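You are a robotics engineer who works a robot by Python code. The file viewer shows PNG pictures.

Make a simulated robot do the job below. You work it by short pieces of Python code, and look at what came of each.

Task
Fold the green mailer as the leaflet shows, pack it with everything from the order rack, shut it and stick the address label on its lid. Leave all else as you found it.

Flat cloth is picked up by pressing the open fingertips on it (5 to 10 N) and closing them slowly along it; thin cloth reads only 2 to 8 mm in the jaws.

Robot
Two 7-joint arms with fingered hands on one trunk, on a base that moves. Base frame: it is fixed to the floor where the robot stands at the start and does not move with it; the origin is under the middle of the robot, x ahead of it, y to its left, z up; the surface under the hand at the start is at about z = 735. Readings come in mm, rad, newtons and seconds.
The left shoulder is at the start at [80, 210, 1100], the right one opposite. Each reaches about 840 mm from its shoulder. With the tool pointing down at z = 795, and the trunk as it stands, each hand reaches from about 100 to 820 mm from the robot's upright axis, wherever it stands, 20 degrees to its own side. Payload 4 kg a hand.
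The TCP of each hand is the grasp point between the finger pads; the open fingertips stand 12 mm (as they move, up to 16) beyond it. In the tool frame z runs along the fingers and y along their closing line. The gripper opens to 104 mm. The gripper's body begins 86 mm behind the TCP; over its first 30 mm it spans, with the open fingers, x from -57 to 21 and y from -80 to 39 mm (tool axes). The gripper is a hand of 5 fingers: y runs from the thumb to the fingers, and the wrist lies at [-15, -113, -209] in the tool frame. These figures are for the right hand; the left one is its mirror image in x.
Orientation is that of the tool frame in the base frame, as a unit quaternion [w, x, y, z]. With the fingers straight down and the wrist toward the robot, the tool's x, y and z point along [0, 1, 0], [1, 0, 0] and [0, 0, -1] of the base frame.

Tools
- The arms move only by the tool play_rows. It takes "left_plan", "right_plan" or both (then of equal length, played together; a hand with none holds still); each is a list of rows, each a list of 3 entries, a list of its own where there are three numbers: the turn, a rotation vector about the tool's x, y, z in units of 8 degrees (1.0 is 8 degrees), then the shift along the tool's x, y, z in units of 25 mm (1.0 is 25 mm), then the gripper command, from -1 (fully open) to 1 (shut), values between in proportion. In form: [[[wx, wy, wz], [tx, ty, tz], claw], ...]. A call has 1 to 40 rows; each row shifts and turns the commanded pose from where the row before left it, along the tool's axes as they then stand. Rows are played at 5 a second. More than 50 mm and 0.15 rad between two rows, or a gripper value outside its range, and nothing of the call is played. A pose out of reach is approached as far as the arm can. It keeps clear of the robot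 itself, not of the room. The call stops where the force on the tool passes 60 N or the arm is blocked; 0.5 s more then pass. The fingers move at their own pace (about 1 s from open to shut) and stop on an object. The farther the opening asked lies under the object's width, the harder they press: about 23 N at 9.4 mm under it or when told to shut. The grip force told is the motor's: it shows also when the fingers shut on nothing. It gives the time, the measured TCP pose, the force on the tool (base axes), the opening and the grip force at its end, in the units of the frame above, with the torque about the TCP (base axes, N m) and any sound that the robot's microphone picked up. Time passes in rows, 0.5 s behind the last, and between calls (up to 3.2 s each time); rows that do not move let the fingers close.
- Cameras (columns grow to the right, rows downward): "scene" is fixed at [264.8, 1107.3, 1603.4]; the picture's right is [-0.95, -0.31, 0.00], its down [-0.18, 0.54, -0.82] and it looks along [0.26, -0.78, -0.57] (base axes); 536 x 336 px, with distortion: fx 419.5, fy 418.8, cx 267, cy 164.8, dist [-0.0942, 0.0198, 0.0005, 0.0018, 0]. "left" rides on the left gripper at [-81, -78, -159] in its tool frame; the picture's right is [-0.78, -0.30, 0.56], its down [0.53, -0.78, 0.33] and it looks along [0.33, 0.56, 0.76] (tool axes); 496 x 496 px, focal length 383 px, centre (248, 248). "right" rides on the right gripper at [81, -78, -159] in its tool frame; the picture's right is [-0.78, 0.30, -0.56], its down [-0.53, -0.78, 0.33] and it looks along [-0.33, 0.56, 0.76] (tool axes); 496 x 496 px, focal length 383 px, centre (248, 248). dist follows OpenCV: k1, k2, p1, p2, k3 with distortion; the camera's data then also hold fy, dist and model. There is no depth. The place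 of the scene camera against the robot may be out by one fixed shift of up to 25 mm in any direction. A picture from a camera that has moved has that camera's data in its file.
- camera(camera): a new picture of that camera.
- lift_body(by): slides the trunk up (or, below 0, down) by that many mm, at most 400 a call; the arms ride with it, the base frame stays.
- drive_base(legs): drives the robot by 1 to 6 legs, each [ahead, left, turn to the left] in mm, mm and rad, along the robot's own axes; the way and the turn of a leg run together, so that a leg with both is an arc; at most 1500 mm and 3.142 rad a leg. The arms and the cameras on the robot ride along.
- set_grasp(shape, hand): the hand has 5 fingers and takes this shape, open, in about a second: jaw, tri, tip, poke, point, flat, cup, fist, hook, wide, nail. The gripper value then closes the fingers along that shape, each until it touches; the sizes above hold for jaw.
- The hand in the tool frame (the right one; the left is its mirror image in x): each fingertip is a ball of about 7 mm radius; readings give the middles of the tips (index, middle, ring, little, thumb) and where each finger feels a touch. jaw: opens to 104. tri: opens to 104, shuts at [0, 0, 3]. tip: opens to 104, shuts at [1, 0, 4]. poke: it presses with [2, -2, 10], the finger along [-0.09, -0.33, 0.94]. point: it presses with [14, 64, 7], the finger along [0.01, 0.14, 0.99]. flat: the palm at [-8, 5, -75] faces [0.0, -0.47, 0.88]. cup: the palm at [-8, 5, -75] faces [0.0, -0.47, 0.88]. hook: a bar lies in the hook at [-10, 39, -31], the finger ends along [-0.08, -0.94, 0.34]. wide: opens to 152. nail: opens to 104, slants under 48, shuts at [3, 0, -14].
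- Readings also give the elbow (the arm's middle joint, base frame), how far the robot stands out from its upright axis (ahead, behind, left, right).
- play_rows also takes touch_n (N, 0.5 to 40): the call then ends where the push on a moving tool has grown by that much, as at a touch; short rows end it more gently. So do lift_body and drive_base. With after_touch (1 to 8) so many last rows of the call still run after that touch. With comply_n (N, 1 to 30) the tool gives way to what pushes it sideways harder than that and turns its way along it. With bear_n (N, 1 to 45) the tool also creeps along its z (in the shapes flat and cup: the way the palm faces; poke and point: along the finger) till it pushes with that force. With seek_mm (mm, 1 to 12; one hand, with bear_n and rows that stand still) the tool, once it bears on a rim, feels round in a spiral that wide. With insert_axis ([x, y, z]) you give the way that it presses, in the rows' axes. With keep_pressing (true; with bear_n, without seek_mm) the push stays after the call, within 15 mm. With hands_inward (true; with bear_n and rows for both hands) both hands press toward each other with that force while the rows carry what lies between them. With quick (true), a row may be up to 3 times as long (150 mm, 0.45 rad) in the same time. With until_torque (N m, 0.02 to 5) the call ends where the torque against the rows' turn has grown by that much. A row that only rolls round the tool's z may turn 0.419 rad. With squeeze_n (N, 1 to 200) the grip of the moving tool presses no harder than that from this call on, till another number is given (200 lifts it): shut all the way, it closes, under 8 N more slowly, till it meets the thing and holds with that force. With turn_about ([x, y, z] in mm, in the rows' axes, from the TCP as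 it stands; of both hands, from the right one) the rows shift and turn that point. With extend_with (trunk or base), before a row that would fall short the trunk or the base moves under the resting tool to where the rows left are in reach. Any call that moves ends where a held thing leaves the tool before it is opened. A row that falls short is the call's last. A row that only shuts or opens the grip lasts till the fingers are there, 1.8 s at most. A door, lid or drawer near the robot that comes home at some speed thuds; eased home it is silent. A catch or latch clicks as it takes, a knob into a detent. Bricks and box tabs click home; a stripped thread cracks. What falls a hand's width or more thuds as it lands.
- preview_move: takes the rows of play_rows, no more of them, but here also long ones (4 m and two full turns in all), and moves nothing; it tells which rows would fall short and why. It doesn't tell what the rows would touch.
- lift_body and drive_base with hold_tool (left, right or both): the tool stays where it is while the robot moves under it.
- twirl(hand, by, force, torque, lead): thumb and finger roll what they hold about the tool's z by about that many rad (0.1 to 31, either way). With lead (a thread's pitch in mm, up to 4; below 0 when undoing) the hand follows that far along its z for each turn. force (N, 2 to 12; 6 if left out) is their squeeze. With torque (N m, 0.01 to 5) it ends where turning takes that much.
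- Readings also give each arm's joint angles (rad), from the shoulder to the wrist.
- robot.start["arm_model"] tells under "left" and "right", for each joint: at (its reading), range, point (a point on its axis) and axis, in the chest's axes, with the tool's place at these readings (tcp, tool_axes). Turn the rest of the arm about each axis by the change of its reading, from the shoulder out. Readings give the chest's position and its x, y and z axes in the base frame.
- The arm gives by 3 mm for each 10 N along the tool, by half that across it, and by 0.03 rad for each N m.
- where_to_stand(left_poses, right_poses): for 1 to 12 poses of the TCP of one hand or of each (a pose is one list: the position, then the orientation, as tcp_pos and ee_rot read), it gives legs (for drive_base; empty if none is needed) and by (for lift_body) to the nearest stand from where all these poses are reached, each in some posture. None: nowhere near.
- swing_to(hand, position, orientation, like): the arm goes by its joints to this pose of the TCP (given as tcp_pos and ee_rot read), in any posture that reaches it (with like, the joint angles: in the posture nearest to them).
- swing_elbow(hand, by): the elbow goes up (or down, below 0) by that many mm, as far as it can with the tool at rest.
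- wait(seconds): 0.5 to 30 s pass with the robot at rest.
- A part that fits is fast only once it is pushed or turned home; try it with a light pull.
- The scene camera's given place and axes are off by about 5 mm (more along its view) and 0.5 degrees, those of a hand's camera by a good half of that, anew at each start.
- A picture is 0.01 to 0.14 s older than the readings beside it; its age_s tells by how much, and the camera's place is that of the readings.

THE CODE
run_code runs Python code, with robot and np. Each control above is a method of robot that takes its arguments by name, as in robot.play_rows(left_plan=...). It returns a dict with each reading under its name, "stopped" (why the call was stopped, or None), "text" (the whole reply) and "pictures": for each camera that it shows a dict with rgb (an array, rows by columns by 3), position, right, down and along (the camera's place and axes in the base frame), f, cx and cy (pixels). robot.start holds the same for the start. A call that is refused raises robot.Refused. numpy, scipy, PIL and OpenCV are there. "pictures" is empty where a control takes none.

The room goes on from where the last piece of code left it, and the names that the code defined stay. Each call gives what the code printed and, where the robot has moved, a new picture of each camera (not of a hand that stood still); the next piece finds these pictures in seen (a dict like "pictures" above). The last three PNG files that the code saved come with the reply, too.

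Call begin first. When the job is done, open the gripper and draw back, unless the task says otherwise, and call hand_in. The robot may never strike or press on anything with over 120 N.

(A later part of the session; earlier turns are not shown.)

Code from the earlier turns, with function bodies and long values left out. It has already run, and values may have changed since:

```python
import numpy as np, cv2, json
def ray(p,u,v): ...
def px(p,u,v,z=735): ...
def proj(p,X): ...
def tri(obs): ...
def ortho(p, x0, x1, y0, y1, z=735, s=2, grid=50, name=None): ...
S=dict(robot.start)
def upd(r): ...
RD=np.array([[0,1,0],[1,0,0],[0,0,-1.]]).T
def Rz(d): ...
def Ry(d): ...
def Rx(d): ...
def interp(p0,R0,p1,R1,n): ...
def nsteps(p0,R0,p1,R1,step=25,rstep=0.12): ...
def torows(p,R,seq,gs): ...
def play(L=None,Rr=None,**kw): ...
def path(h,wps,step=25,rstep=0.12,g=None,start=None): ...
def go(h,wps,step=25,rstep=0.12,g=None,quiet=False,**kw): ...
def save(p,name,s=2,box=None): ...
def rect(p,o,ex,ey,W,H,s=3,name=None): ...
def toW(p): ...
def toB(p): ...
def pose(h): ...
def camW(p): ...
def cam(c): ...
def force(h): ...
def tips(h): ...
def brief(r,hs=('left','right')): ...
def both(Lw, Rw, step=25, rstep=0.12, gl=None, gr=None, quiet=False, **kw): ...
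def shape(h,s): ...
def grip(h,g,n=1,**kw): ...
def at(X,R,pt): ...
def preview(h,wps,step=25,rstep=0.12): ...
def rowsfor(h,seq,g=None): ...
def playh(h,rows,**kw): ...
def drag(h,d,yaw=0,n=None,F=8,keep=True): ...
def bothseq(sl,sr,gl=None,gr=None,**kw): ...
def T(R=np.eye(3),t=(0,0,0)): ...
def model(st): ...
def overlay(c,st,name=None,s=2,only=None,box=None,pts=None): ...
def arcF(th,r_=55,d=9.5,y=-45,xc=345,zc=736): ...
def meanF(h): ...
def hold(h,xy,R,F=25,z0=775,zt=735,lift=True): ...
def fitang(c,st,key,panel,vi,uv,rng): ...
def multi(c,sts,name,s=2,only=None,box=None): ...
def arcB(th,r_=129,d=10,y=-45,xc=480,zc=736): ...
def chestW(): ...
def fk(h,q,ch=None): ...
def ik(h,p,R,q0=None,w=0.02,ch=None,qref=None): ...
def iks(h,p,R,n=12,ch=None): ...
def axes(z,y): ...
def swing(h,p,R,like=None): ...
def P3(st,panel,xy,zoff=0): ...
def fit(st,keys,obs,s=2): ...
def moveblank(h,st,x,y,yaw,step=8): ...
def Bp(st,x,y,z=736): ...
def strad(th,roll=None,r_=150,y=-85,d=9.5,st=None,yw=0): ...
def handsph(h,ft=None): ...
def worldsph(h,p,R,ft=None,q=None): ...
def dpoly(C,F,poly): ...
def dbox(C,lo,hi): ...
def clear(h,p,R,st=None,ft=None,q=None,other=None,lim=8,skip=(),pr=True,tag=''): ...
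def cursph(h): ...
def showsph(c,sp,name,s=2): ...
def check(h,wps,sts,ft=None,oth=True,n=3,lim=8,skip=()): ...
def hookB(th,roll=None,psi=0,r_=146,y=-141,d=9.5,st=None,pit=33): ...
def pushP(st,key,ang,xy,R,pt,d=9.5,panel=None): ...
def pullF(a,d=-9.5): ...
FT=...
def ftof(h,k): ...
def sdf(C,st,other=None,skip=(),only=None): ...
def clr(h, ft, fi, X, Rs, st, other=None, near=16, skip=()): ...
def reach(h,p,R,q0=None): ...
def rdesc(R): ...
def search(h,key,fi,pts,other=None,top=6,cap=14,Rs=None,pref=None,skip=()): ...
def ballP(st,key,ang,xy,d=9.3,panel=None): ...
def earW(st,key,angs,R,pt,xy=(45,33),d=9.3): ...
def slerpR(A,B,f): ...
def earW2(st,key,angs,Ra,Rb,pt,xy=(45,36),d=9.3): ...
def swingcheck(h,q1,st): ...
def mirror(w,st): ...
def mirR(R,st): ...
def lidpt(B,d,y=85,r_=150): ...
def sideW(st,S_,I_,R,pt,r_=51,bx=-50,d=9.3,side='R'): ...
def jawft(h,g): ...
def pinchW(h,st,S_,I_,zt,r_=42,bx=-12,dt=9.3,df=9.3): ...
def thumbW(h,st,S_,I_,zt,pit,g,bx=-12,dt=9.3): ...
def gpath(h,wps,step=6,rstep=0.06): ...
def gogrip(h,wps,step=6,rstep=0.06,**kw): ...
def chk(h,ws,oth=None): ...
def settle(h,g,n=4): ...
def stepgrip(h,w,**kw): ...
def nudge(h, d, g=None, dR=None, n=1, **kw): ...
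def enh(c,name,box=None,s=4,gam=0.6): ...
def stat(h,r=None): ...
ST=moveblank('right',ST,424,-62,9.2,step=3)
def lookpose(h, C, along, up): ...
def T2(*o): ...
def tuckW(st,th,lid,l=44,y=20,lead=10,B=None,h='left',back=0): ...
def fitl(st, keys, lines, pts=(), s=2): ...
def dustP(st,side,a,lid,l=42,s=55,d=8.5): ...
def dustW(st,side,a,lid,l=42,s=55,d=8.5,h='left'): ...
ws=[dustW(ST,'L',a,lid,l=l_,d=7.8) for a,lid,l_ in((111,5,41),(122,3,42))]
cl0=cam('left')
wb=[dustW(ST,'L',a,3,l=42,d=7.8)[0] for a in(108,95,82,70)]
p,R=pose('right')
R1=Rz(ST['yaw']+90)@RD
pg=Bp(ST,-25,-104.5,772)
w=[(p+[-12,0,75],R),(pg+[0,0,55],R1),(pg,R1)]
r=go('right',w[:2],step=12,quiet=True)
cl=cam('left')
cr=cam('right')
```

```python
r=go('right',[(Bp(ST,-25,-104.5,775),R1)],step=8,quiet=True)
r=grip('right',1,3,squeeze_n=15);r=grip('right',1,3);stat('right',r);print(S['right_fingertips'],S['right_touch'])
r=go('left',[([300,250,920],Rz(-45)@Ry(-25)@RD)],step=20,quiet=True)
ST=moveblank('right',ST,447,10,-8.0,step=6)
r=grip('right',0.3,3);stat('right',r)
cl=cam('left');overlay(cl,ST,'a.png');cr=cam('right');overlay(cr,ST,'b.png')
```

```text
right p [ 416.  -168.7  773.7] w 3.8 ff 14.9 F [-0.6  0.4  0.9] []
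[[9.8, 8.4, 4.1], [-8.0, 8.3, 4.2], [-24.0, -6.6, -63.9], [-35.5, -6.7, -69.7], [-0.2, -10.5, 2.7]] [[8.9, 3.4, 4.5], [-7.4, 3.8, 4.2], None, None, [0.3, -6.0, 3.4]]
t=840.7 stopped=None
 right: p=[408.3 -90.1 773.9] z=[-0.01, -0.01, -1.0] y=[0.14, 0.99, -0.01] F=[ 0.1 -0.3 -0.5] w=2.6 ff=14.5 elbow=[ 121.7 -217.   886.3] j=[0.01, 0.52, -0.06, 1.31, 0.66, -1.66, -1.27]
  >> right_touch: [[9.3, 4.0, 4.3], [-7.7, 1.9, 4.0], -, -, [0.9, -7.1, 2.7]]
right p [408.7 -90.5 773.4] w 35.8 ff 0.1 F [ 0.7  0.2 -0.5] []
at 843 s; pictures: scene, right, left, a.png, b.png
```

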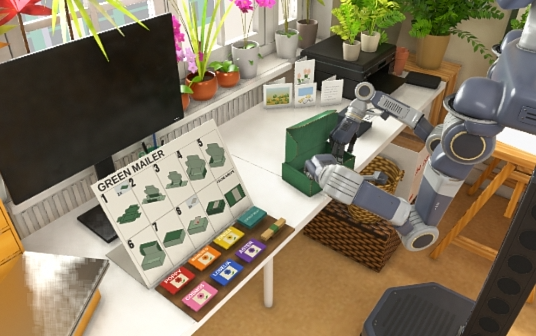

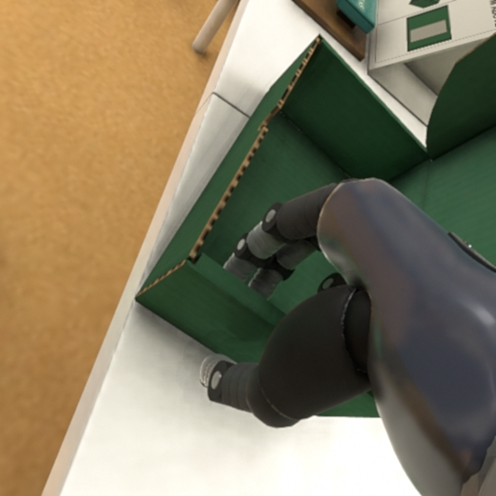

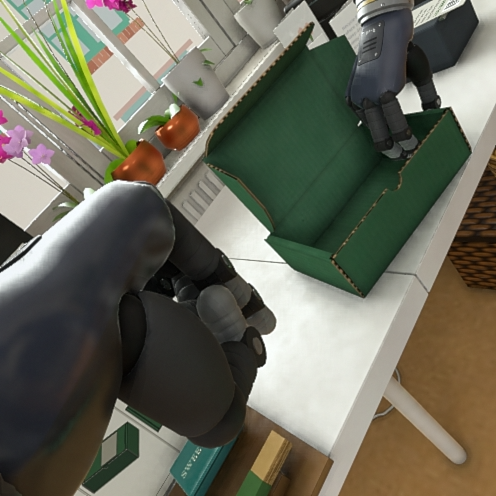

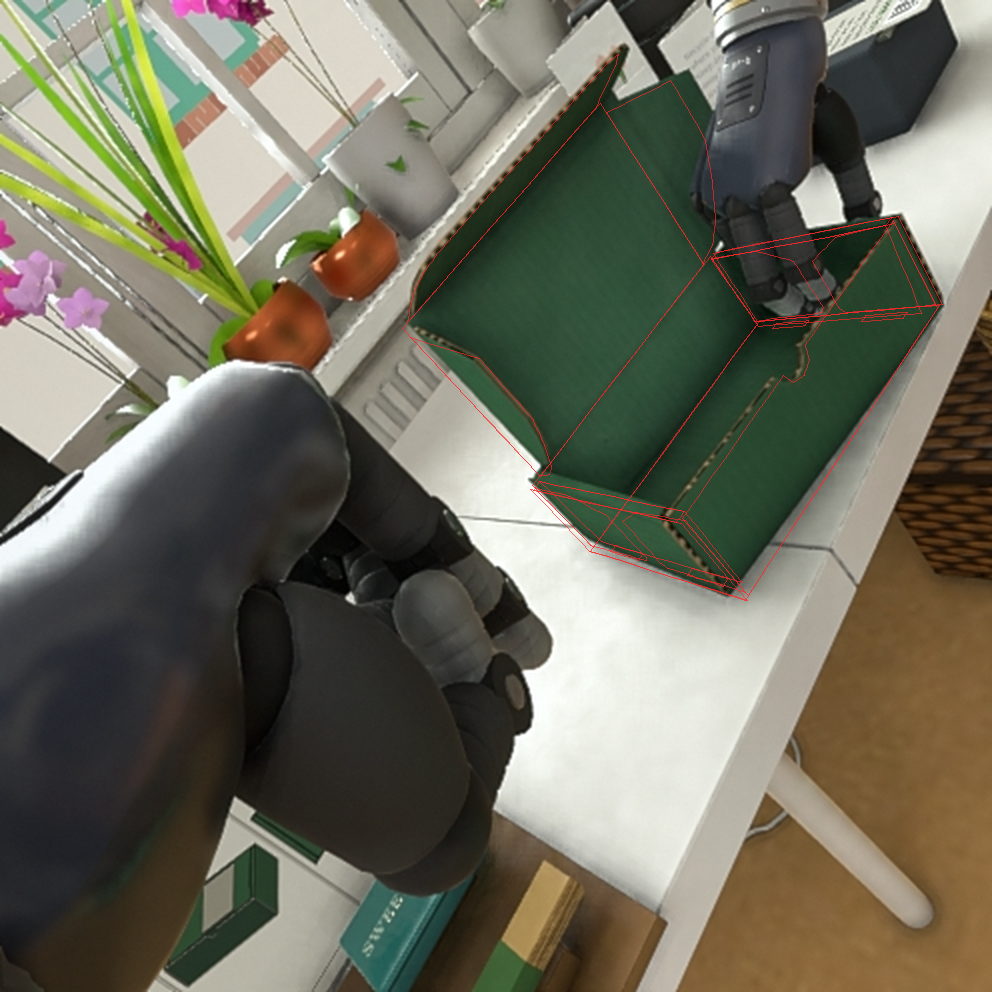

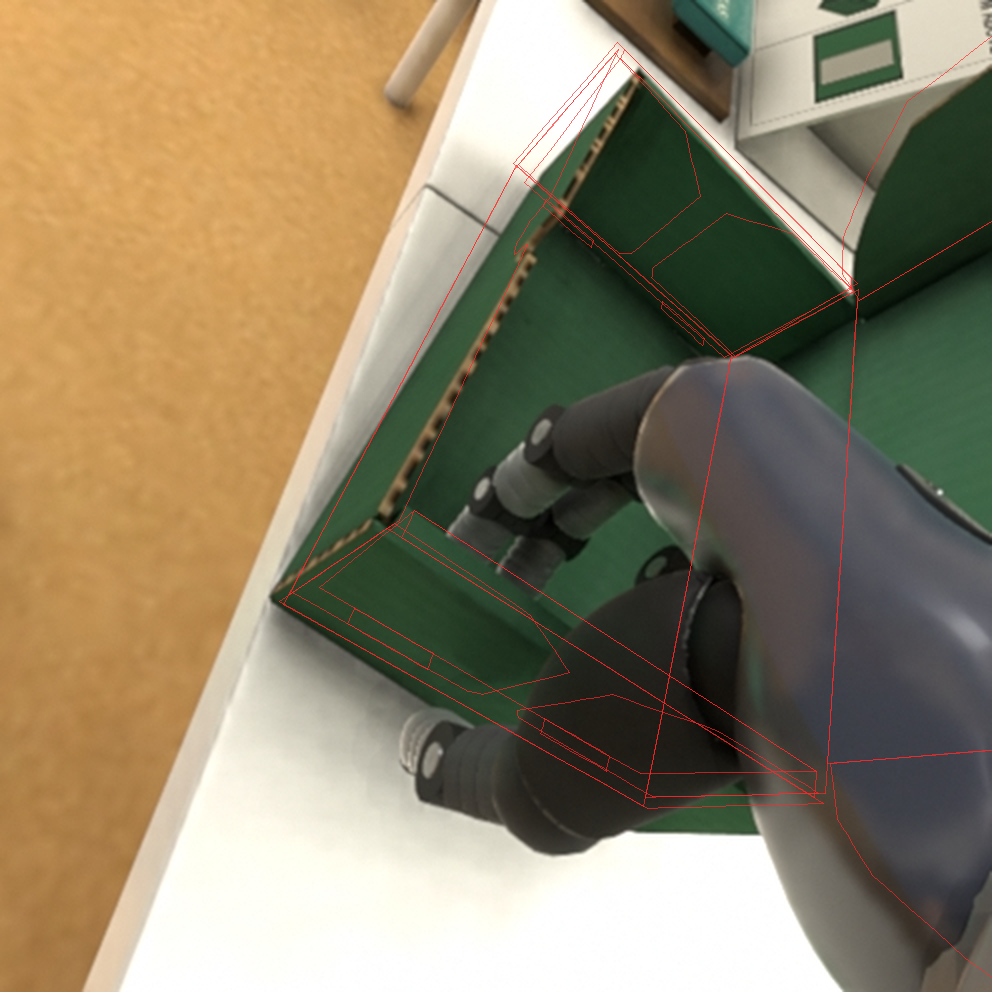

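```python
obs=[(cl,'SL',(0,68.5),(727,596)),(cl,'SR',(0,-68.5),(942,302)),(cr,'SR',(0,-68.5),(270,598)),(cr,'F',(65,-105),(640,72)),(cl,'F',(65,-105),(668,513)),(cl,'SL',(65,-68.5),(530,479))]
ST=fit(ST,['x','y','yaw'],obs)
def gate(h,wps,st,ft=None,lim=0,skip=(),n=5,oth=True,pr=True):
    p,R=pose(h);q=S[h+'_joint angles'];o=cursph('left' if h=='right' else 'right') if oth is True else oth;worst={}
    for i,w in enumerate(wps):
        p1=np.array(w[0],float);R1=w[1] if len(w)>1 and w[1] is not None else R
        for a,B in interp(p,R,p1,R1,n):
            s_=ik(h,a,B,q,qref=np.array(q));q=s_[0]
            for k,m,d in clear(h,a,B,st,ft,q,o,lim+8,skip,False):worst[f'{i}:{k}/{m}']=min(d,worst.get(f'{i}:{k}/{m}',99))
        p,R=p1,R1
    ok=all(d>=lim for d in worst.values())
    if pr or not ok:print('gate','ok' if ok else 'BLOCKED',worst)
    return ok
p,R=pose('right');w=[(p+[-8,0,25],R),(p+[-20,-8,55],R),([350,-190,890],Rz(55)@Ry(-25)@RD)]
if gate('right',w,ST):go('right',w,step=15,quiet=True)
res=[]
sts=[dict(ST,lid=3),dict(ST,lid=14,DR=60),dict(ST,lid=3,DR=125)]
for yaw in(-90,-75,-60,-45,-30):
  for roll in(0,8,16):
    for x in(-35,-25,-15,-5):
      for y in(0,15,30,45):
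        R_=Rz(ST['yaw'])@Ry(-roll)@Rz(yaw)@RD;p_=Bp(ST,x,y,750);m=99
        for s_ in sts:
            o=clear('left',p_,R_,s_,ftof('left','jaw.2'),None,None,20,('base','table','FL','BL','FR','BR'),False);m=min([m]+[d for k,_,d in o if k!='table'])
        res.append((m,yaw,roll,x,y))
res.sort(reverse=True);print(res[:25])
```

```text
{'x': 450.9, 'y': 5.0, 'yaw': -11.6} res [2.1, -0.5, 1.8, 1.3, 1.2, -0.1, 0.6, 0.2, -0.2, 0.6, -0.3, -1.0]
gate ok {'0:bR/ring2': 7, '0:IR/ring2': 7}
[(15, -75, 16, -5, 15), (13, -75, 16, -5, 0), (11, -45, 8, -5, 15), (11, -45, 8, -5, 0), (10, -60, 16, -5, 30), (10, -60, 16, -5, 15), (10, -60, 16, -5, 0), (10, -75, 16, -5, 30), (10, -90, 16, -15, 30), (9, -45, 8, -5, 30), (9, -60, 8, -15, 30), (9, -60, 8, -15, 15), (9, -60, 8, -15, 0), (9, -75, 16, -15, 30), (9, -75, 16, -15, 15), (9, -75, 16, -15, 0), (8, -60, 8, -5, 15), (8, -90, 16, -25, 30), (8, -90, 16, -25, 15), (8, -90, 16, -25, 0), (7, -45, 0, -15, 15), (7, -45, 0, -15, 0), (7, -60, 8, -5, 0), (7, -75, 8, -25, 30), (7, -75, 8, -25, 15)]
at 846 s; pictures: scene, right
```

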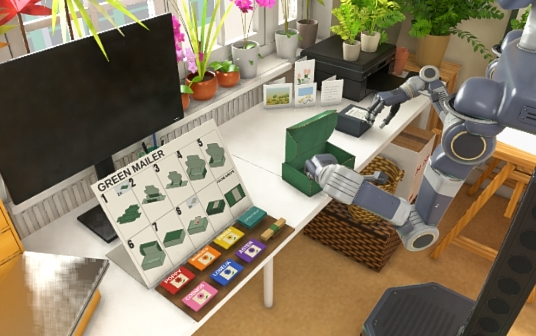

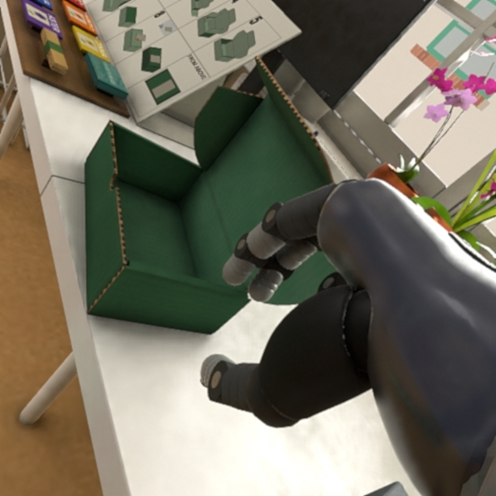

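```python
shape('left','jaw');grip('left',0.2,2);shape('right','poke')
RH=Rz(ST['yaw'])@Ry(-13)@Rz(-85)@RD;ph=Bp(ST,-9,22,749)
w=[(Bp(ST,-70,50,860),RH),(Bp(ST,-45,25,822),RH),(Bp(ST,-20,22,790),RH),(ph+[0,0,12],RH)]
if gate('left',w,ST,ft=ftof('left','jaw.2'),lim=2,skip=('base',)):
    r=go('left',w,step=14,quiet=True)
    r=go('left',[(ph-[0,0,10],RH)],step=4,touch_n=3,quiet=True);stat('left',r)
    ax=(RH.T@[0,0,-1.]).tolist()
    try:r=grip('left',0.2,5,bear_n=22,keep_pressing=True,insert_axis=ax)
    except robot.Refused as e:
        print(e);r=grip('left',0.2,5,bear_n=22,keep_pressing=True)
    brief(r,('left',));print(tips('left'))
cr=cam('right');overlay(cr,ST,'b.png')
```

```text
gate ok {}
left p [447.6  27.7 750.8] w 42.6 ff 0.1 F [-1.6  0.1  0.3] ["stopped in row 5 (left hand): the force on the tool changed by as much as was asked; the commanded pose now lies on the row's line, as far along as the tool got"]
t=858.4 stopped=None
 left: p=[446.8  26.6 751. ] z=[0.23, -0.05, -0.97] y=[-0.12, -0.99, 0.03] F=[-5.3  2.1 22.5] w=41.1 ff=0.0 elbow=[134.  178.5 896. ] j=[-0.16, 0.57, 0.06, 1.12, 0.64, -1.49, -1.64]
  >> left_mean force: [-3.39, 2.82, 18.12]
  >> left_still pressing with: 22
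  >> left_touch: [[-9.4, 27.9, 12.9], -, -, -, [-2.6, -33.1, 12.2]]
  >> right_mean force: [0.24, -0.22, 0.21]
[[438.7   1.5 746.5]
 [454.9  -2.5 750.1]
 [469.3  -4.8 757.9]
 [482.4  -7.7 772.9]
 [452.1  54.9 747.9]]
at 858 s; pictures: scene, right, left, b.png
```

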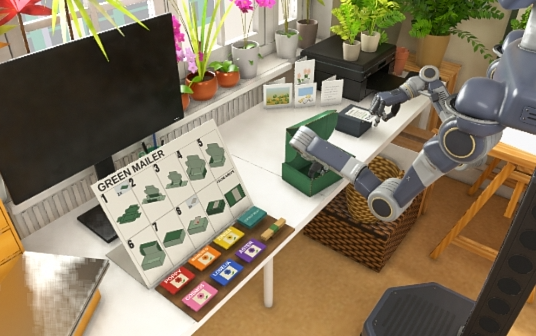

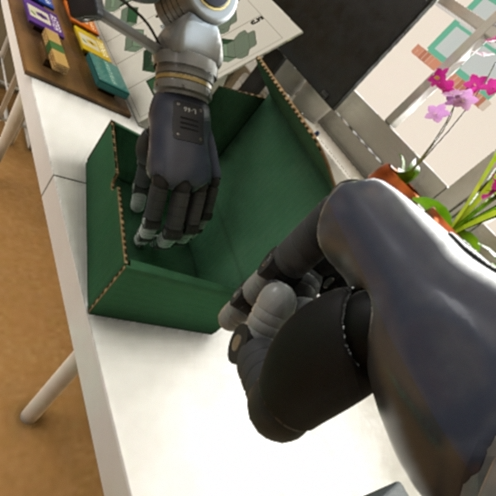

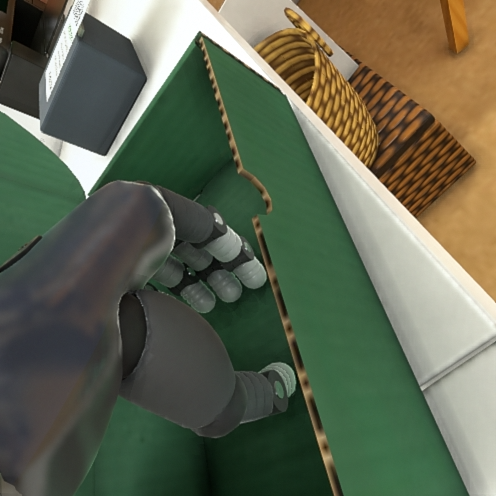

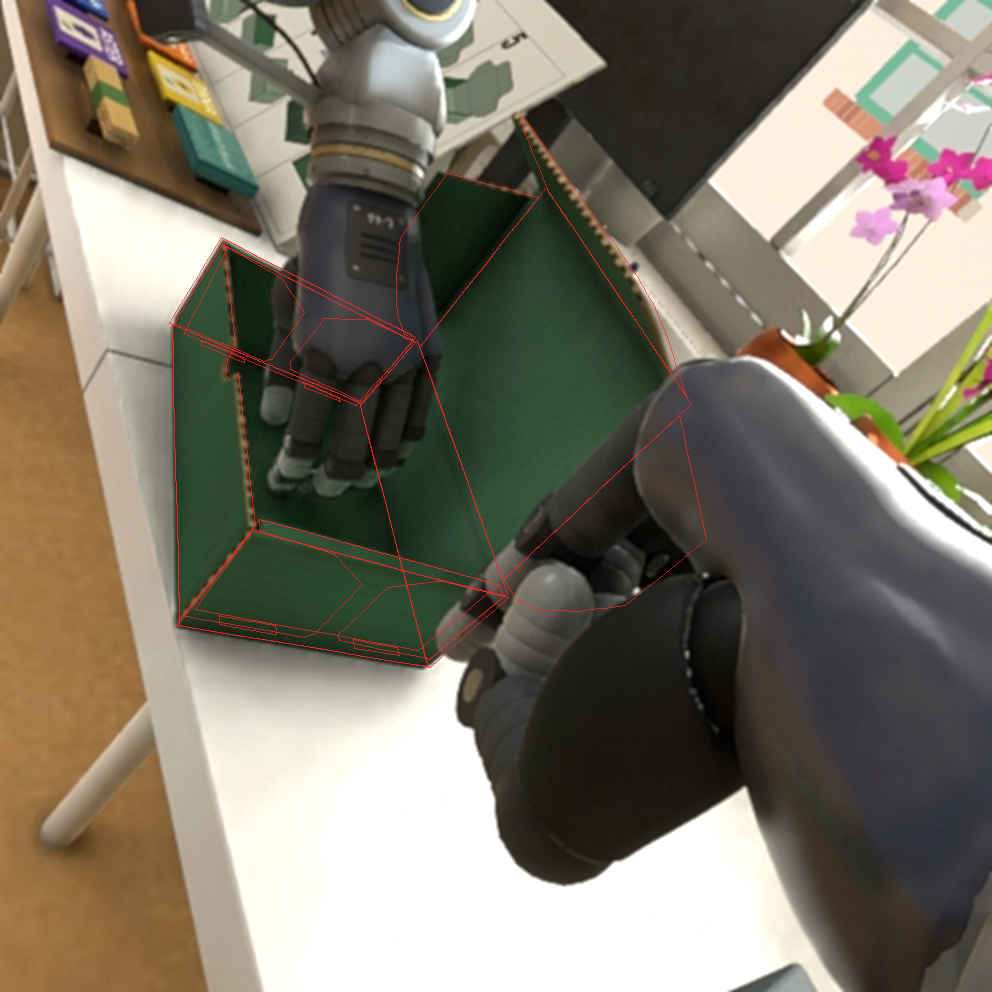

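```python
ptR=ftof('right','poke')[0];print(S['right_fingertips'])
def dustWR(st,a,lid,l=42,s=53,d=7.8):
    X,s_=dustP(st,'R',a,lid,l,s,d);R_=slerpR(Rz(st['yaw']+92)@Ry(-52)@RD,Rz(st['yaw']+65)@Ry(-48)@RD,np.clip((a-20)/100,0,1));return at(X,R_,ptR),s_
ws=[dustWR(ST,0,3,l=88,d=0),dustWR(ST,0,3,l=75,d=28),dustWR(ST,0,3,l=44,d=26),dustWR(ST,0,3,l=44,d=14),dustWR(ST,14,11,l=43),dustWR(ST,28,16,l=42),dustWR(ST,44,18,l=41),dustWR(ST,58,17,l=41)]
w=[x[0] for x in ws]
check('right',w,[x[1] for x in ws],lim=14);preview('right',w)
if gate('right',w[:3],ST,lim=4):
    r=go('right',w[:3],step=15,quiet=True)
    for k in range(3,8):r=go('right',[w[k]],step=5,quiet=True);stat('right',r);print(S['right_touch'] if r.get('right_touch') else None)
    cr=cam('right');overlay(cr,ws[-1][1],'a.png')
```

```text
[[2.0, 0.8, 2.3], [-8.6, -3.6, -47.1], [-25.6, -7.7, -54.4], [-36.7, -8.0, -62.1], [6.6, -3.0, -41.0]]
0 [ 482.3 -193.7  855.1] err 0 mar 0.27 clear
1 [ 512.4 -186.6  855.6] err 2 mar 0.00 clear
2 [ 516.7 -155.8  855.6] err 0 mar 0.05 clear
3 [ 504.9 -153.4  855.3] err 0 mar 0.26 DR/index2:3 DR/index3:4 DR/index1:5
4 [ 481.3 -148.2  854. ] err 0 mar 0.37 DR/index3:-1 DR/index2:1 DR/index1:7
5 [ 467.9 -142.6  850.4] err 0 mar 0.44 DR/index3:0 DR/index2:4 DR/index1:13
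6 [ 457.7 -134.7  846.8] err 0 mar 0.54 DR/index3:0 DR/index2:5
7 [ 452.1 -127.   845.5] err 0 mar 0.62 DR/index3:0 DR/index2:5
every row is in reach
gate ok {}
right p [ 505.6 -152.9  855.2] w 0.0 ff 0.0 F [ 0.6  0.2 -0.1] []
None
right p [ 482.1 -148.9  854.1] w 0.0 ff 0.0 F [ 1.4 -0.3  0.3] []
[[8.0, -0.1, 4.8], None, None, None, None]
right p [ 467.6 -143.3  850.1] w 0.0 ff 0.1 F [ 2.1 -2.8  0.3] []
[[5.2, 5.2, 11.0], None, None, None, None]
right p [ 455.7 -135.4  846.7] w 0.0 ff 0.0 F [ 0.3 -1.5  0.6] []
[[4.3, 2.9, 11.2], None, None, None, None]
right p [ 452.9 -125.2  846.7] w 0.0 ff 0.1 F [-0.5 -2.3  0.6] []
[[5.0, 2.9, 10.6], None, None, None, None]
at 868 s; pictures: scene, right, a.png
```

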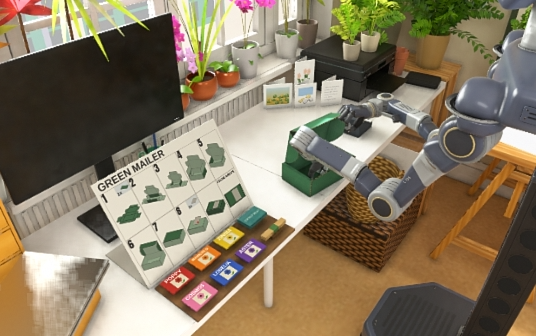

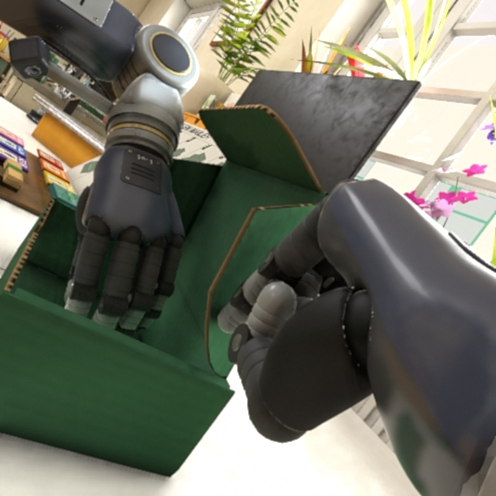

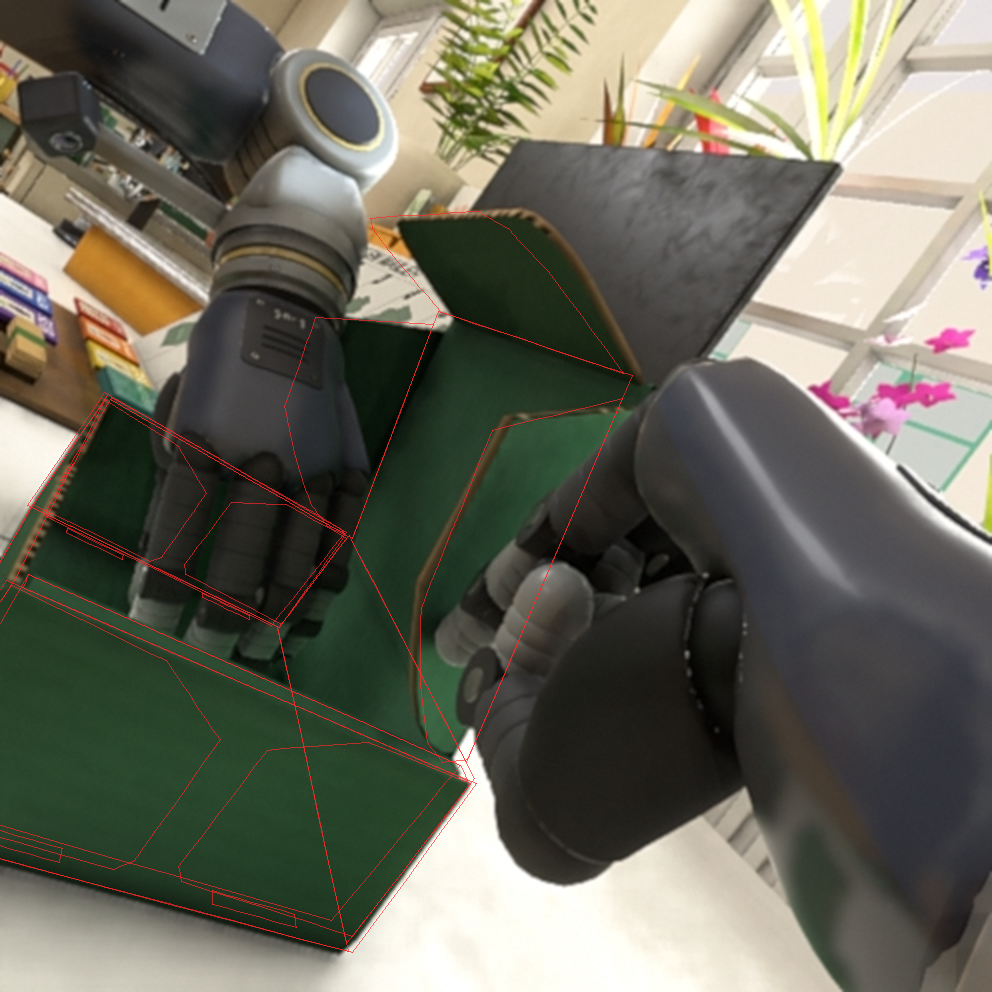

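```python
ws=[dustWR(ST,a,lid,l=41) for a,lid in((72,12),(86,10),(100,8),(111,7),(122,6))]
w=[x[0] for x in ws];check('right',w,[x[1] for x in ws],lim=8,n=1)
for k in range(5):r=go('right',[w[k]],step=5,quiet=True);stat('right',r)
cr0=cam('right');overlay(cr0,ws[-1][1],'a.png')
wbR=[dustWR(ST,a,6,l=41)[0] for a in(108,95,82,68)]
r=go('right',wbR,step=6,quiet=True)
p,R=pose('right');r=go('right',[(p+[-25,-20,10],R),([350,-140,900],Rz(40)@Ry(-35)@RD)],step=12,quiet=True)
cr=cam('right');multi(cr,[dict(ST,lid=7,DR=a) for a in(80,90)],'b.png',only=['lid','DR','tuck','bR'])
```

```text
0 [ 451.7 -118.5  848.1] err 0 mar 0.57 DR/index3:0 DR/index2:5
1 [ 451.2 -108.9  849.1] err 0 mar 0.71 DR/index3:0 DR/index2:5 DR/middle2:7
2 [453.3 -99.1 850.6] err 0 mar 0.82 DR/index3:0 DR/middle2:4 DR/middle1:4
3 [456.2 -91.6 851.5] err 0 mar 0.89 DR/index3:0 DR/middle1:2 DR/middle2:2
4 [460.5 -84.6 852.5] err 0 mar 0.96 DR/middle2:0 DR/middle1:0 DR/index3:0
right p [ 452.  -118.3  848.1] w 0.0 ff 0.1 F [ 1.7 -2.6  0.5] []
right p [ 451.1 -109.   847.5] w 0.0 ff 0.1 F [ 0.  -1.8 -0.3] []
right p [453.5 -99.3 850.5] w 0.0 ff 0.1 F [ 0.7 -1.6  0.4] []
right p [455.4 -91.  852.2] w 0.0 ff 0.1 F [ 0.4 -1.2  0.4] []
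right p [461.5 -84.2 852.2] w 0.0 ff 0.1 F [-1.6 -1.4 -0.8] []
at 878 s; pictures: scene, right, a.png, b.png
```

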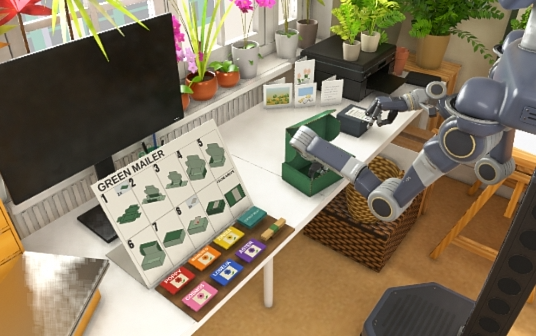

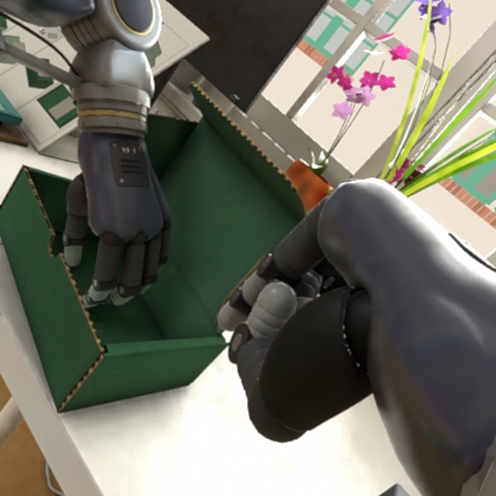

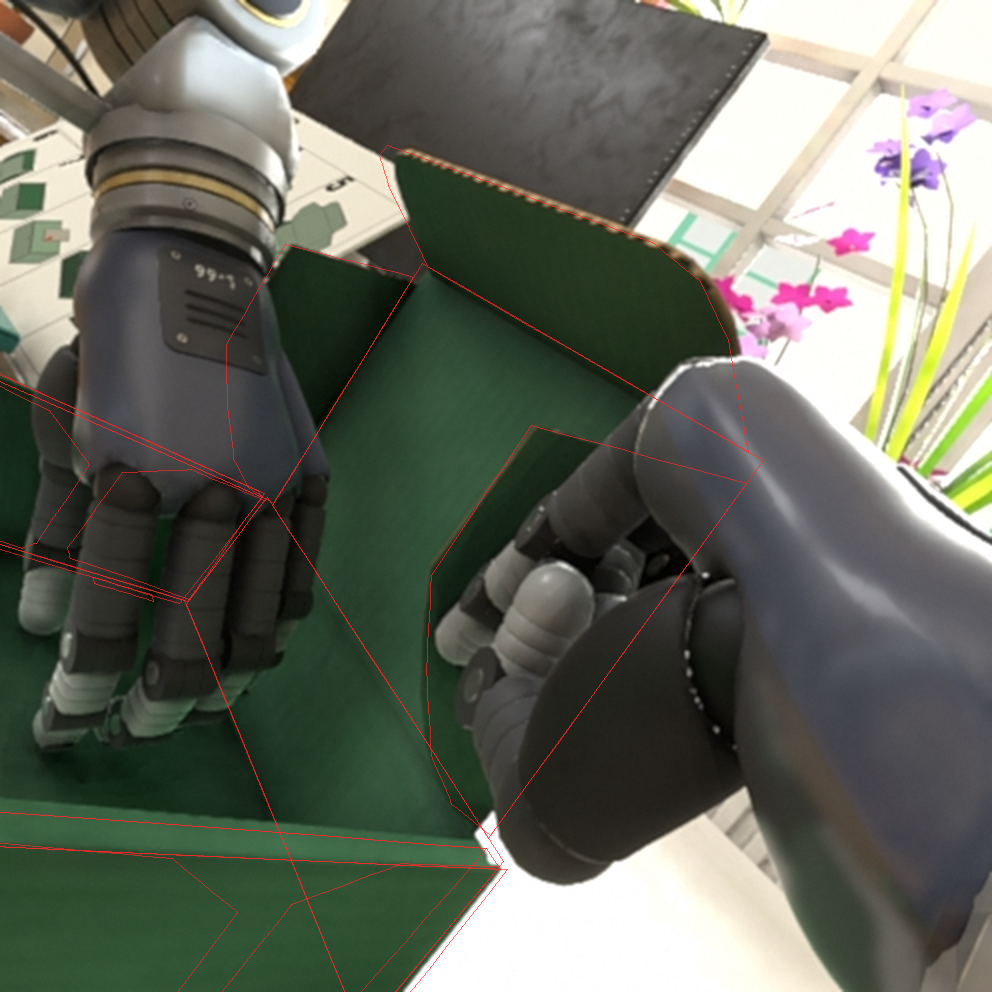

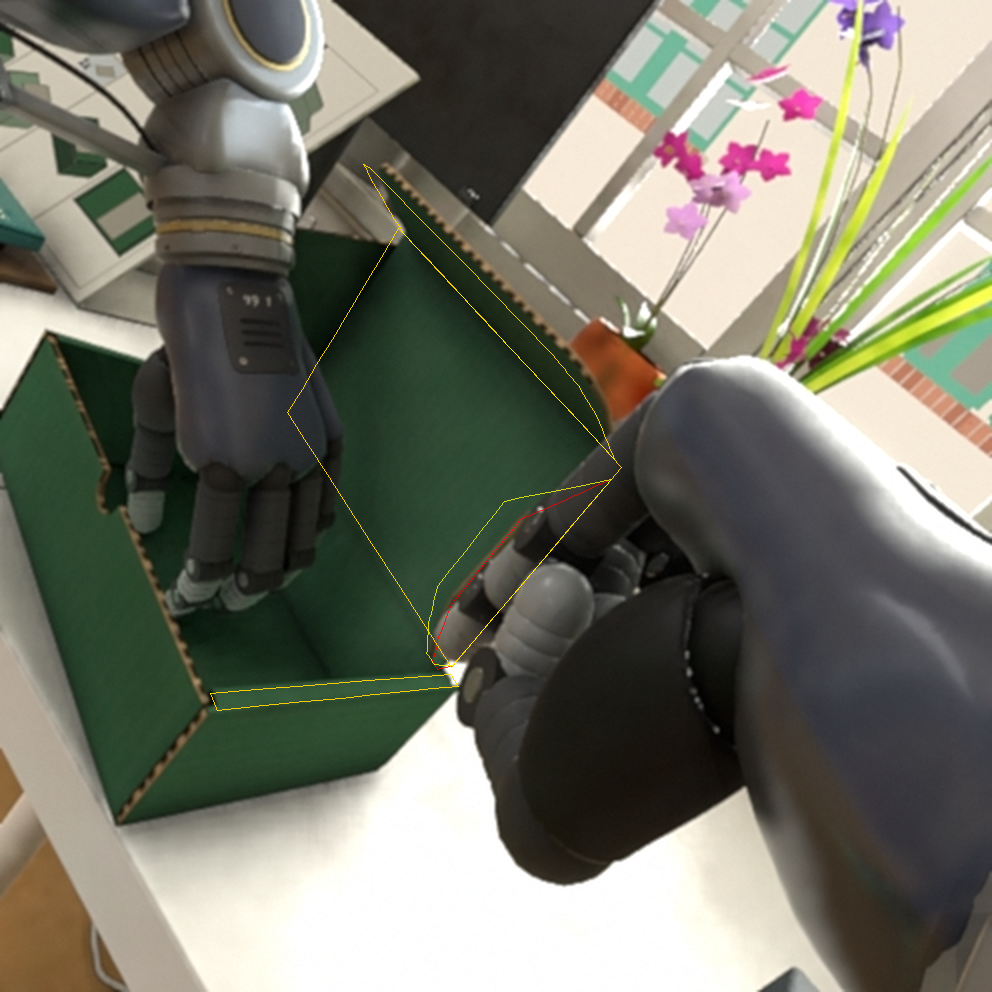

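```python
w=[dustWR(ST,68,6,l=41,d=12)[0]]+[dustWR(ST,a,lid,l=41)[0] for a,lid in((85,7),(100,7),(115,6),(128.5,5))]
r=go('right',w[:1],step=12,quiet=True);r=go('right',w[1:],step=5,quiet=True);stat('right',r)
r=go('right',wbR,step=6,quiet=True)
p,R=pose('right');r=go('right',[(p+[-25,-20,10],R),([330,-190,900],Rz(25)@Ry(-30)@RD)],step=12,quiet=True)
shape('right','tri');grip('right',0.3,2)
cr=cam('right');multi(cr,[dict(ST,lid=6,tuck=60,DR=a) for a in(80,90)],'b.png',s=3,only=['lid','DR','tuck','bR'],box=(30,40,330,340))
```

```text
right p [462.4 -80.8 853.3] w 0.0 ff 0.1 F [-1.6 -2.5 -0.2] []
at 892 s; pictures: scene, right, b.png
```

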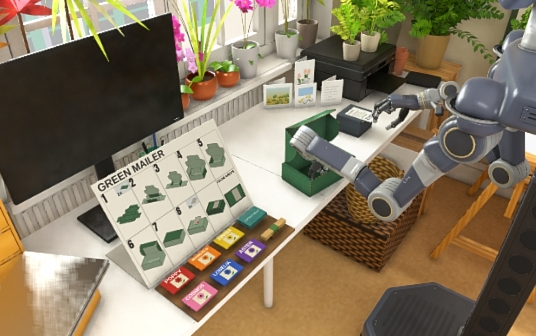

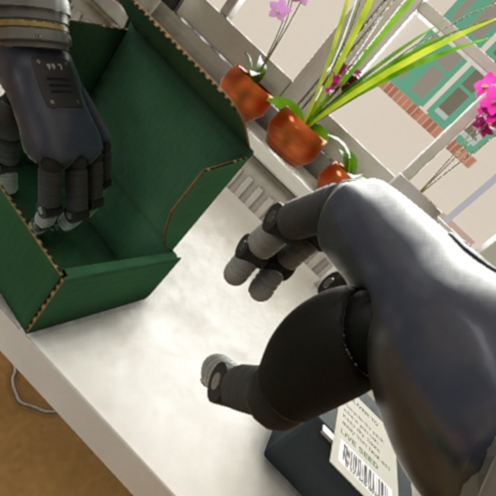

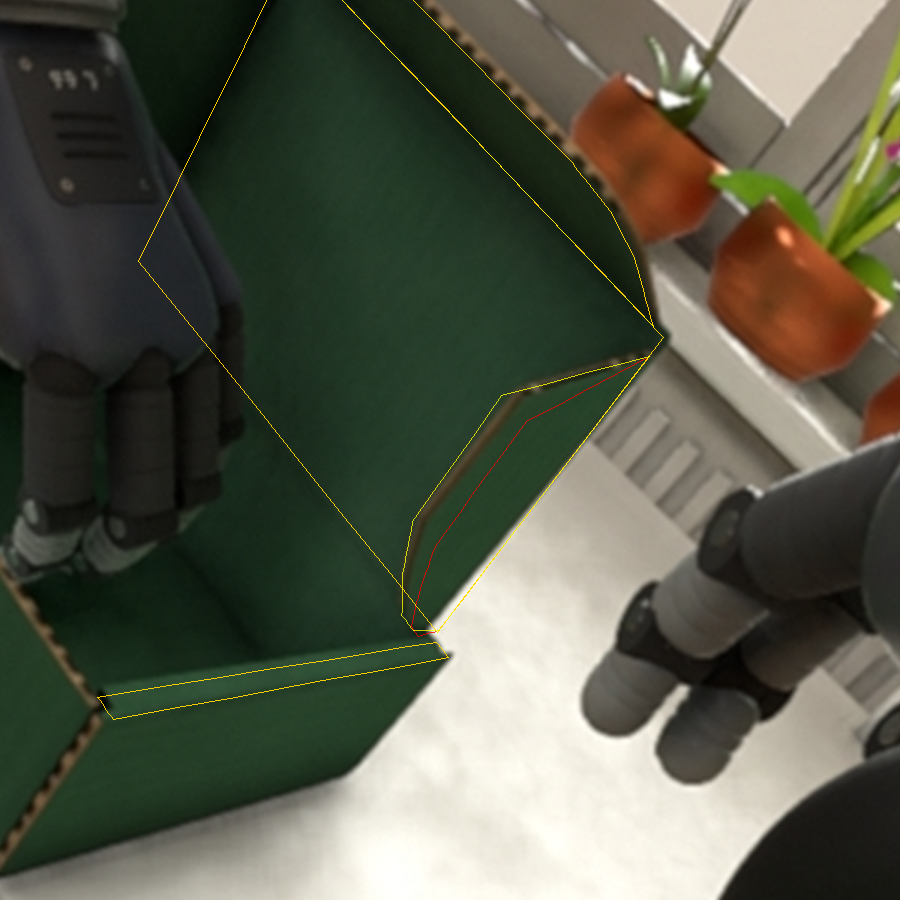

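```python
ST.update(lid=5.5,tuck=58,DR=87);print(S['right_joint angles'],toW(S['right_elbow']))
def trift(h,g):
    f=np.array(FT['tri0.3'],float).copy();hw=(15+(1-g)*52)/2;f[0,1]=f[1,1]=hw-.7;f[4,1]=-hw-.4
    if h=='left':f[:,0]*=-1
    return f
for lid in(5.5,-8):
  s_=dict(ST,lid=lid);res=[]
  for pit in(0,8,16):
    for x in(-5,0,5,10,15):
        R_=Rz(ST['yaw'])@Ry(-pit)@RD;m={}
        for y,z in((32,751),(-44,751),(0,790)):
            for k,nm,d in clear('left',Bp(ST,x,y,z),R_,s_,trift('left',-0.2),None,None,25,('base','FL','BL','FR','BR'),False):
                if k!='table':m[k+'/'+nm]=min(d,m.get(k+'/'+nm,99))
        res.append((min(m.values()),pit,x,sorted(m.items(),key=lambda a:a[1])[:4]))
  res.sort(reverse=True);print(lid)
  for r_ in res[:4]:print('  ',r_)
```

```text
[0.068, -0.218, 0.314, 2.243, 0.862, -1.148, -0.759] [ -91.4 -205.8  874.2]
5.5
   (3, 0, -5, [('F/thumb1', 3), ('F/thumb2', 5), ('B/middle2', 5), ('B/middle1', 5)])
   (2, 8, 0, [('F/thumb1', 2), ('F/thumb2', 4), ('lid/middle2', 4), ('lid/middle1', 4)])
   (1, 16, 5, [('F/thumb1', 1), ('F/thumb2', 3), ('lid/middle2', 4), ('lid/middle1', 4)])
   (0, 0, 0, [('B/middle2', 0), ('B/middle1', 0), ('lid/middle1', 0), ('lid/middle2', 0)])
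-8
   (3, 0, -5, [('F/thumb1', 3), ('F/thumb2', 5), ('B/middle2', 5), ('B/middle1', 5)])
   (2, 8, 0, [('F/thumb1', 2), ('F/thumb2', 4), ('B/middle2', 5), ('B/middle1', 5)])
   (1, 16, 10, [('B/middle2', 1), ('B/middle1', 1), ('lid/middle2', 3), ('lid/middle1', 3)])
   (1, 16, 5, [('F/thumb1', 1), ('F/thumb2', 3), ('B/middle2', 6), ('B/middle1', 6)])
at 892 s; pictures: none, as the robot has not moved
```

```python
oth=cursph('left');res=[]
def lidin(lid,s,y,d=8.5):
    s_=dict(ST,lid=lid);return (model(s_)[0]['lid']@np.array([s,y,d,1.]))[:3],s_
for yaw in(0,12,25):
  for pit in(50,65,80):
    for y in(-55,-45,-35):
      for s in(70,90):
        R_=Rz(ST['yaw']+yaw)@Ry(-pit)@RD;m={}
        for lid,d in((5,50),(5,8.5),(-28,8.5)):
            X,s_=lidin(lid,s,y,d);p_,_=at(X,R_,ptR)
            for k,nm,dd in clear('right',p_,R_,s_,ftof('right','poke'),None,oth,25,('FL','BL','FR','BR'),False):
                if not(k=='lid' and nm.startswith('index')):m[k+'/'+nm]=min(dd,m.get(k+'/'+nm,99))
        res.append((min(list(m.values())+[25]),yaw,pit,y,s,sorted(m.items(),key=lambda a:a[1])[:3]))
res.sort(reverse=True)
for r_ in res[:8]:print(r_)
```

```text
(3, 12, 65, -35, 70, [('DR/little1', 3), ('DR/little2', 5), ('DR/little3', 5)])
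(3, 0, 65, -45, 70, [('DR/little1', 3), ('DR/little2', 3), ('DR/little3', 6)])
(0, 0, 65, -35, 70, [('otherhand/thumb1', 0), ('otherhand/thumb2', 2), ('otherhand/thumb3', 11)])
(-1, 0, 80, -35, 90, [('F/wrist', -1), ('otherhand/camera', 1), ('otherhand/thumb1', 2)])
(-1, 0, 80, -45, 90, [('F/wrist', -1), ('otherhand/camera', 3), ('DR/little2', 4)])
(-3, 0, 65, -35, 90, [('tuck/middle1', -3), ('tuck/ring1', 2), ('tuck/index1', 2)])
(-3, 0, 65, -45, 90, [('tuck/middle1', -3), ('tuck/index1', 2), ('tuck/ring1', 3)])
(-4, 0, 80, -45, 70, [('F/wrist', -4), ('F/camera', 1), ('otherhand/thumb1', 3)])
at 892 s; pictures: none, as the robot has not moved
```

```python
wa=[tuckW(ST,58,5.5,y=-35,l=43,lead=0,back=60),tuckW(ST,58,5.5,y=-35,l=43,lead=0)]
wb_=[tuckW(ST,a,b,y=-35,l=43,lead=0) for a,b in((62,-4),(68,-14),(74,-26))]
w=[([370,-110,990],Rz(5)@Ry(-45)@RD)]+[x[0] for x in wa]
ok=gate('right',w,ST,lim=4,skip=('tuck',));preview('right',w+[x[0] for x in wb_])
check('right',w+[x[0] for x in wb_],[ST]*3+[x[1] for x in wb_],n=1,lim=15,skip=('tuck',))
if ok:
    r=go('right',w[:2],step=18);cr=cam('right');overlay(cr,ST,'a.png')
```

```text
gate ok {}
every row is in reach
0 [ 370. -110.  990.] err 0 mar 0.23 clear
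1 [412.3 -22.8 980.5] err 0 mar 0.77 clear
2 [464.  -33.4 951.9] err 0 mar 0.94 clear
3 [487.2 -38.2 955.3] err 0 mar 0.94 clear
4 [510.7 -43.  953.6] err 0 mar 0.98 clear
5 [538.3 -48.7 947.2] err 0 mar 1.04 clear
t=895.8 stopped=None
 right: p=[411.4 -22.1 979.6] z=[0.86, -0.18, -0.48] y=[0.47, -0.09, 0.88] F=[-0.5 -0.5 -1.2] w=37.8 ff=0.1 elbow=[  25.4 -222.1  861.4] j=[-0.24, 0.16, -0.71, 1.79, -1.48, -1.15, 1.26]
  >> left_still pressing with: 22
  >> left_touch: [[-9.8, 29.4, 12.1], -, -, -, [-4.1, -31.7, 12.0]]
at 896 s; pictures: scene, right, a.png
```

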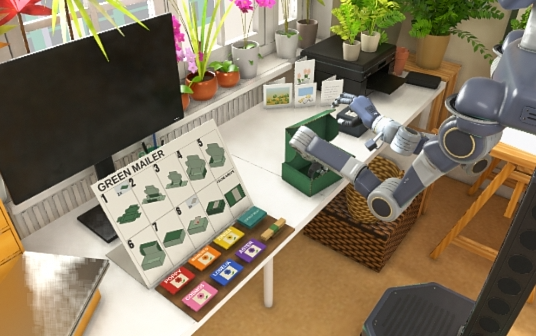

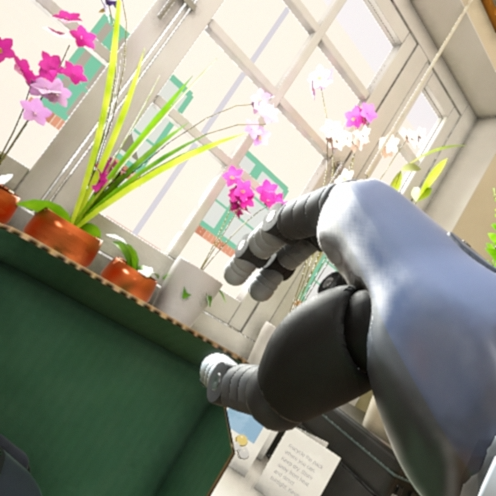

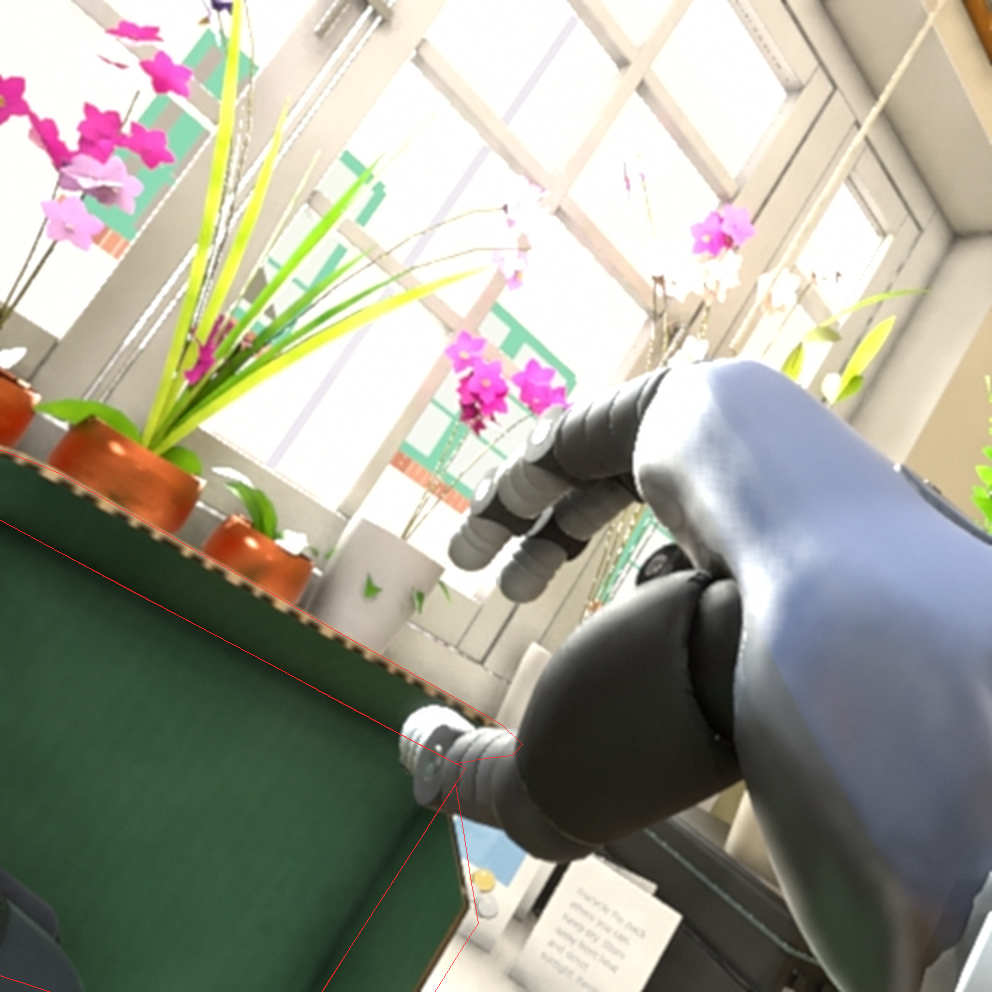

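```python
r=go('right',w[2:],step=8,quiet=True)
r=grip('right',1,3,squeeze_n=200);r=grip('right',1,2);stat('right',r);print(S['right_touch'])
for a,b in((62,-6),(70,-16),(84,-23),(98,-24)):
    w_,s_=tuckW(ST,a,b,y=-35,l=43,lead=2)
    r=go('right',[w_],step=4,rstep=0.05,quiet=True);stat('right',r)
upd(robot.wait(seconds=2));stat('right');cs=cam('scene');save(cs,'b.png',5,box=(260,60,420,210))
for a,b in((86,-21),(72,-17)):
    w_,s_=tuckW(ST,a,b,y=-35,l=43,lead=0)
    r=go('right',[w_],step=4,rstep=0.05,quiet=True);stat('right',r)
r=grip('right',-0.3,3)
w_=tuckW(ST,68,-14,y=-35,l=43,lead=0,back=55)[0]
r=go('right',[w_,([380,-150,950],Rz(35)@Ry(-30)@RD),([370,-210,900],Rz(45)@Ry(-20)@RD)],step=14)
cr=cam('right');overlay(cr,dict(ST,lid=-12,tuck=66),'a.png')
```

```text
right p [464.9 -33.7 952.7] w 0.0 ff 23.7 F [0.2 1.9 1.1] []
[[7.5, -0.9, 5.0], [-11.1, -1.4, 3.8], None, None, [-1.2, -4.3, 2.0]]
right p [494.3 -39.8 956. ] w 0.0 ff 23.2 F [-0.9 -1.5  1. ] []
right p [511.8 -41.7 952.2] w 0.0 ff 23.1 F [-0.5  0.7  3.3] []
right p [526.  -45.4 944. ] w 0.0 ff 22.8 F [-0.3  1.4  4.1] []
right p [523.5 -46.  931.9] w 0.0 ff 22.6 F [0.6 2.7 5.2] []
right p [523.5 -46.  931.7] w 0.0 ff 22.9 F [0.5 2.2 4.7] []
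right p [521.  -45.3 939.8] w 0.0 ff 23.1 F [-0.6 -0.4  3.7] []
right p [517.  -47.  950.6] w 0.0 ff 22.9 F [0.2 0.4 2.1] []
t=920.4 stopped=None
 right: p=[ 368.4 -211.2  901.2] z=[0.24, 0.25, -0.94] y=[0.66, 0.66, 0.35] F=[-0.3 -0.6  0.5] w=70.8 ff=0.0 elbow=[  38.8 -250.4  866.2] j=[0.58, 0.28, -0.13, 1.92, 0.95, -1.65, -0.87]
  >> left_still pressing with: 22
  >> left_touch: [[-9.9, 29.3, 11.7], -, -, -, [-3.3, -31.6, 10.9]]
at 920 s; pictures: scene, right, b.png, a.png
```

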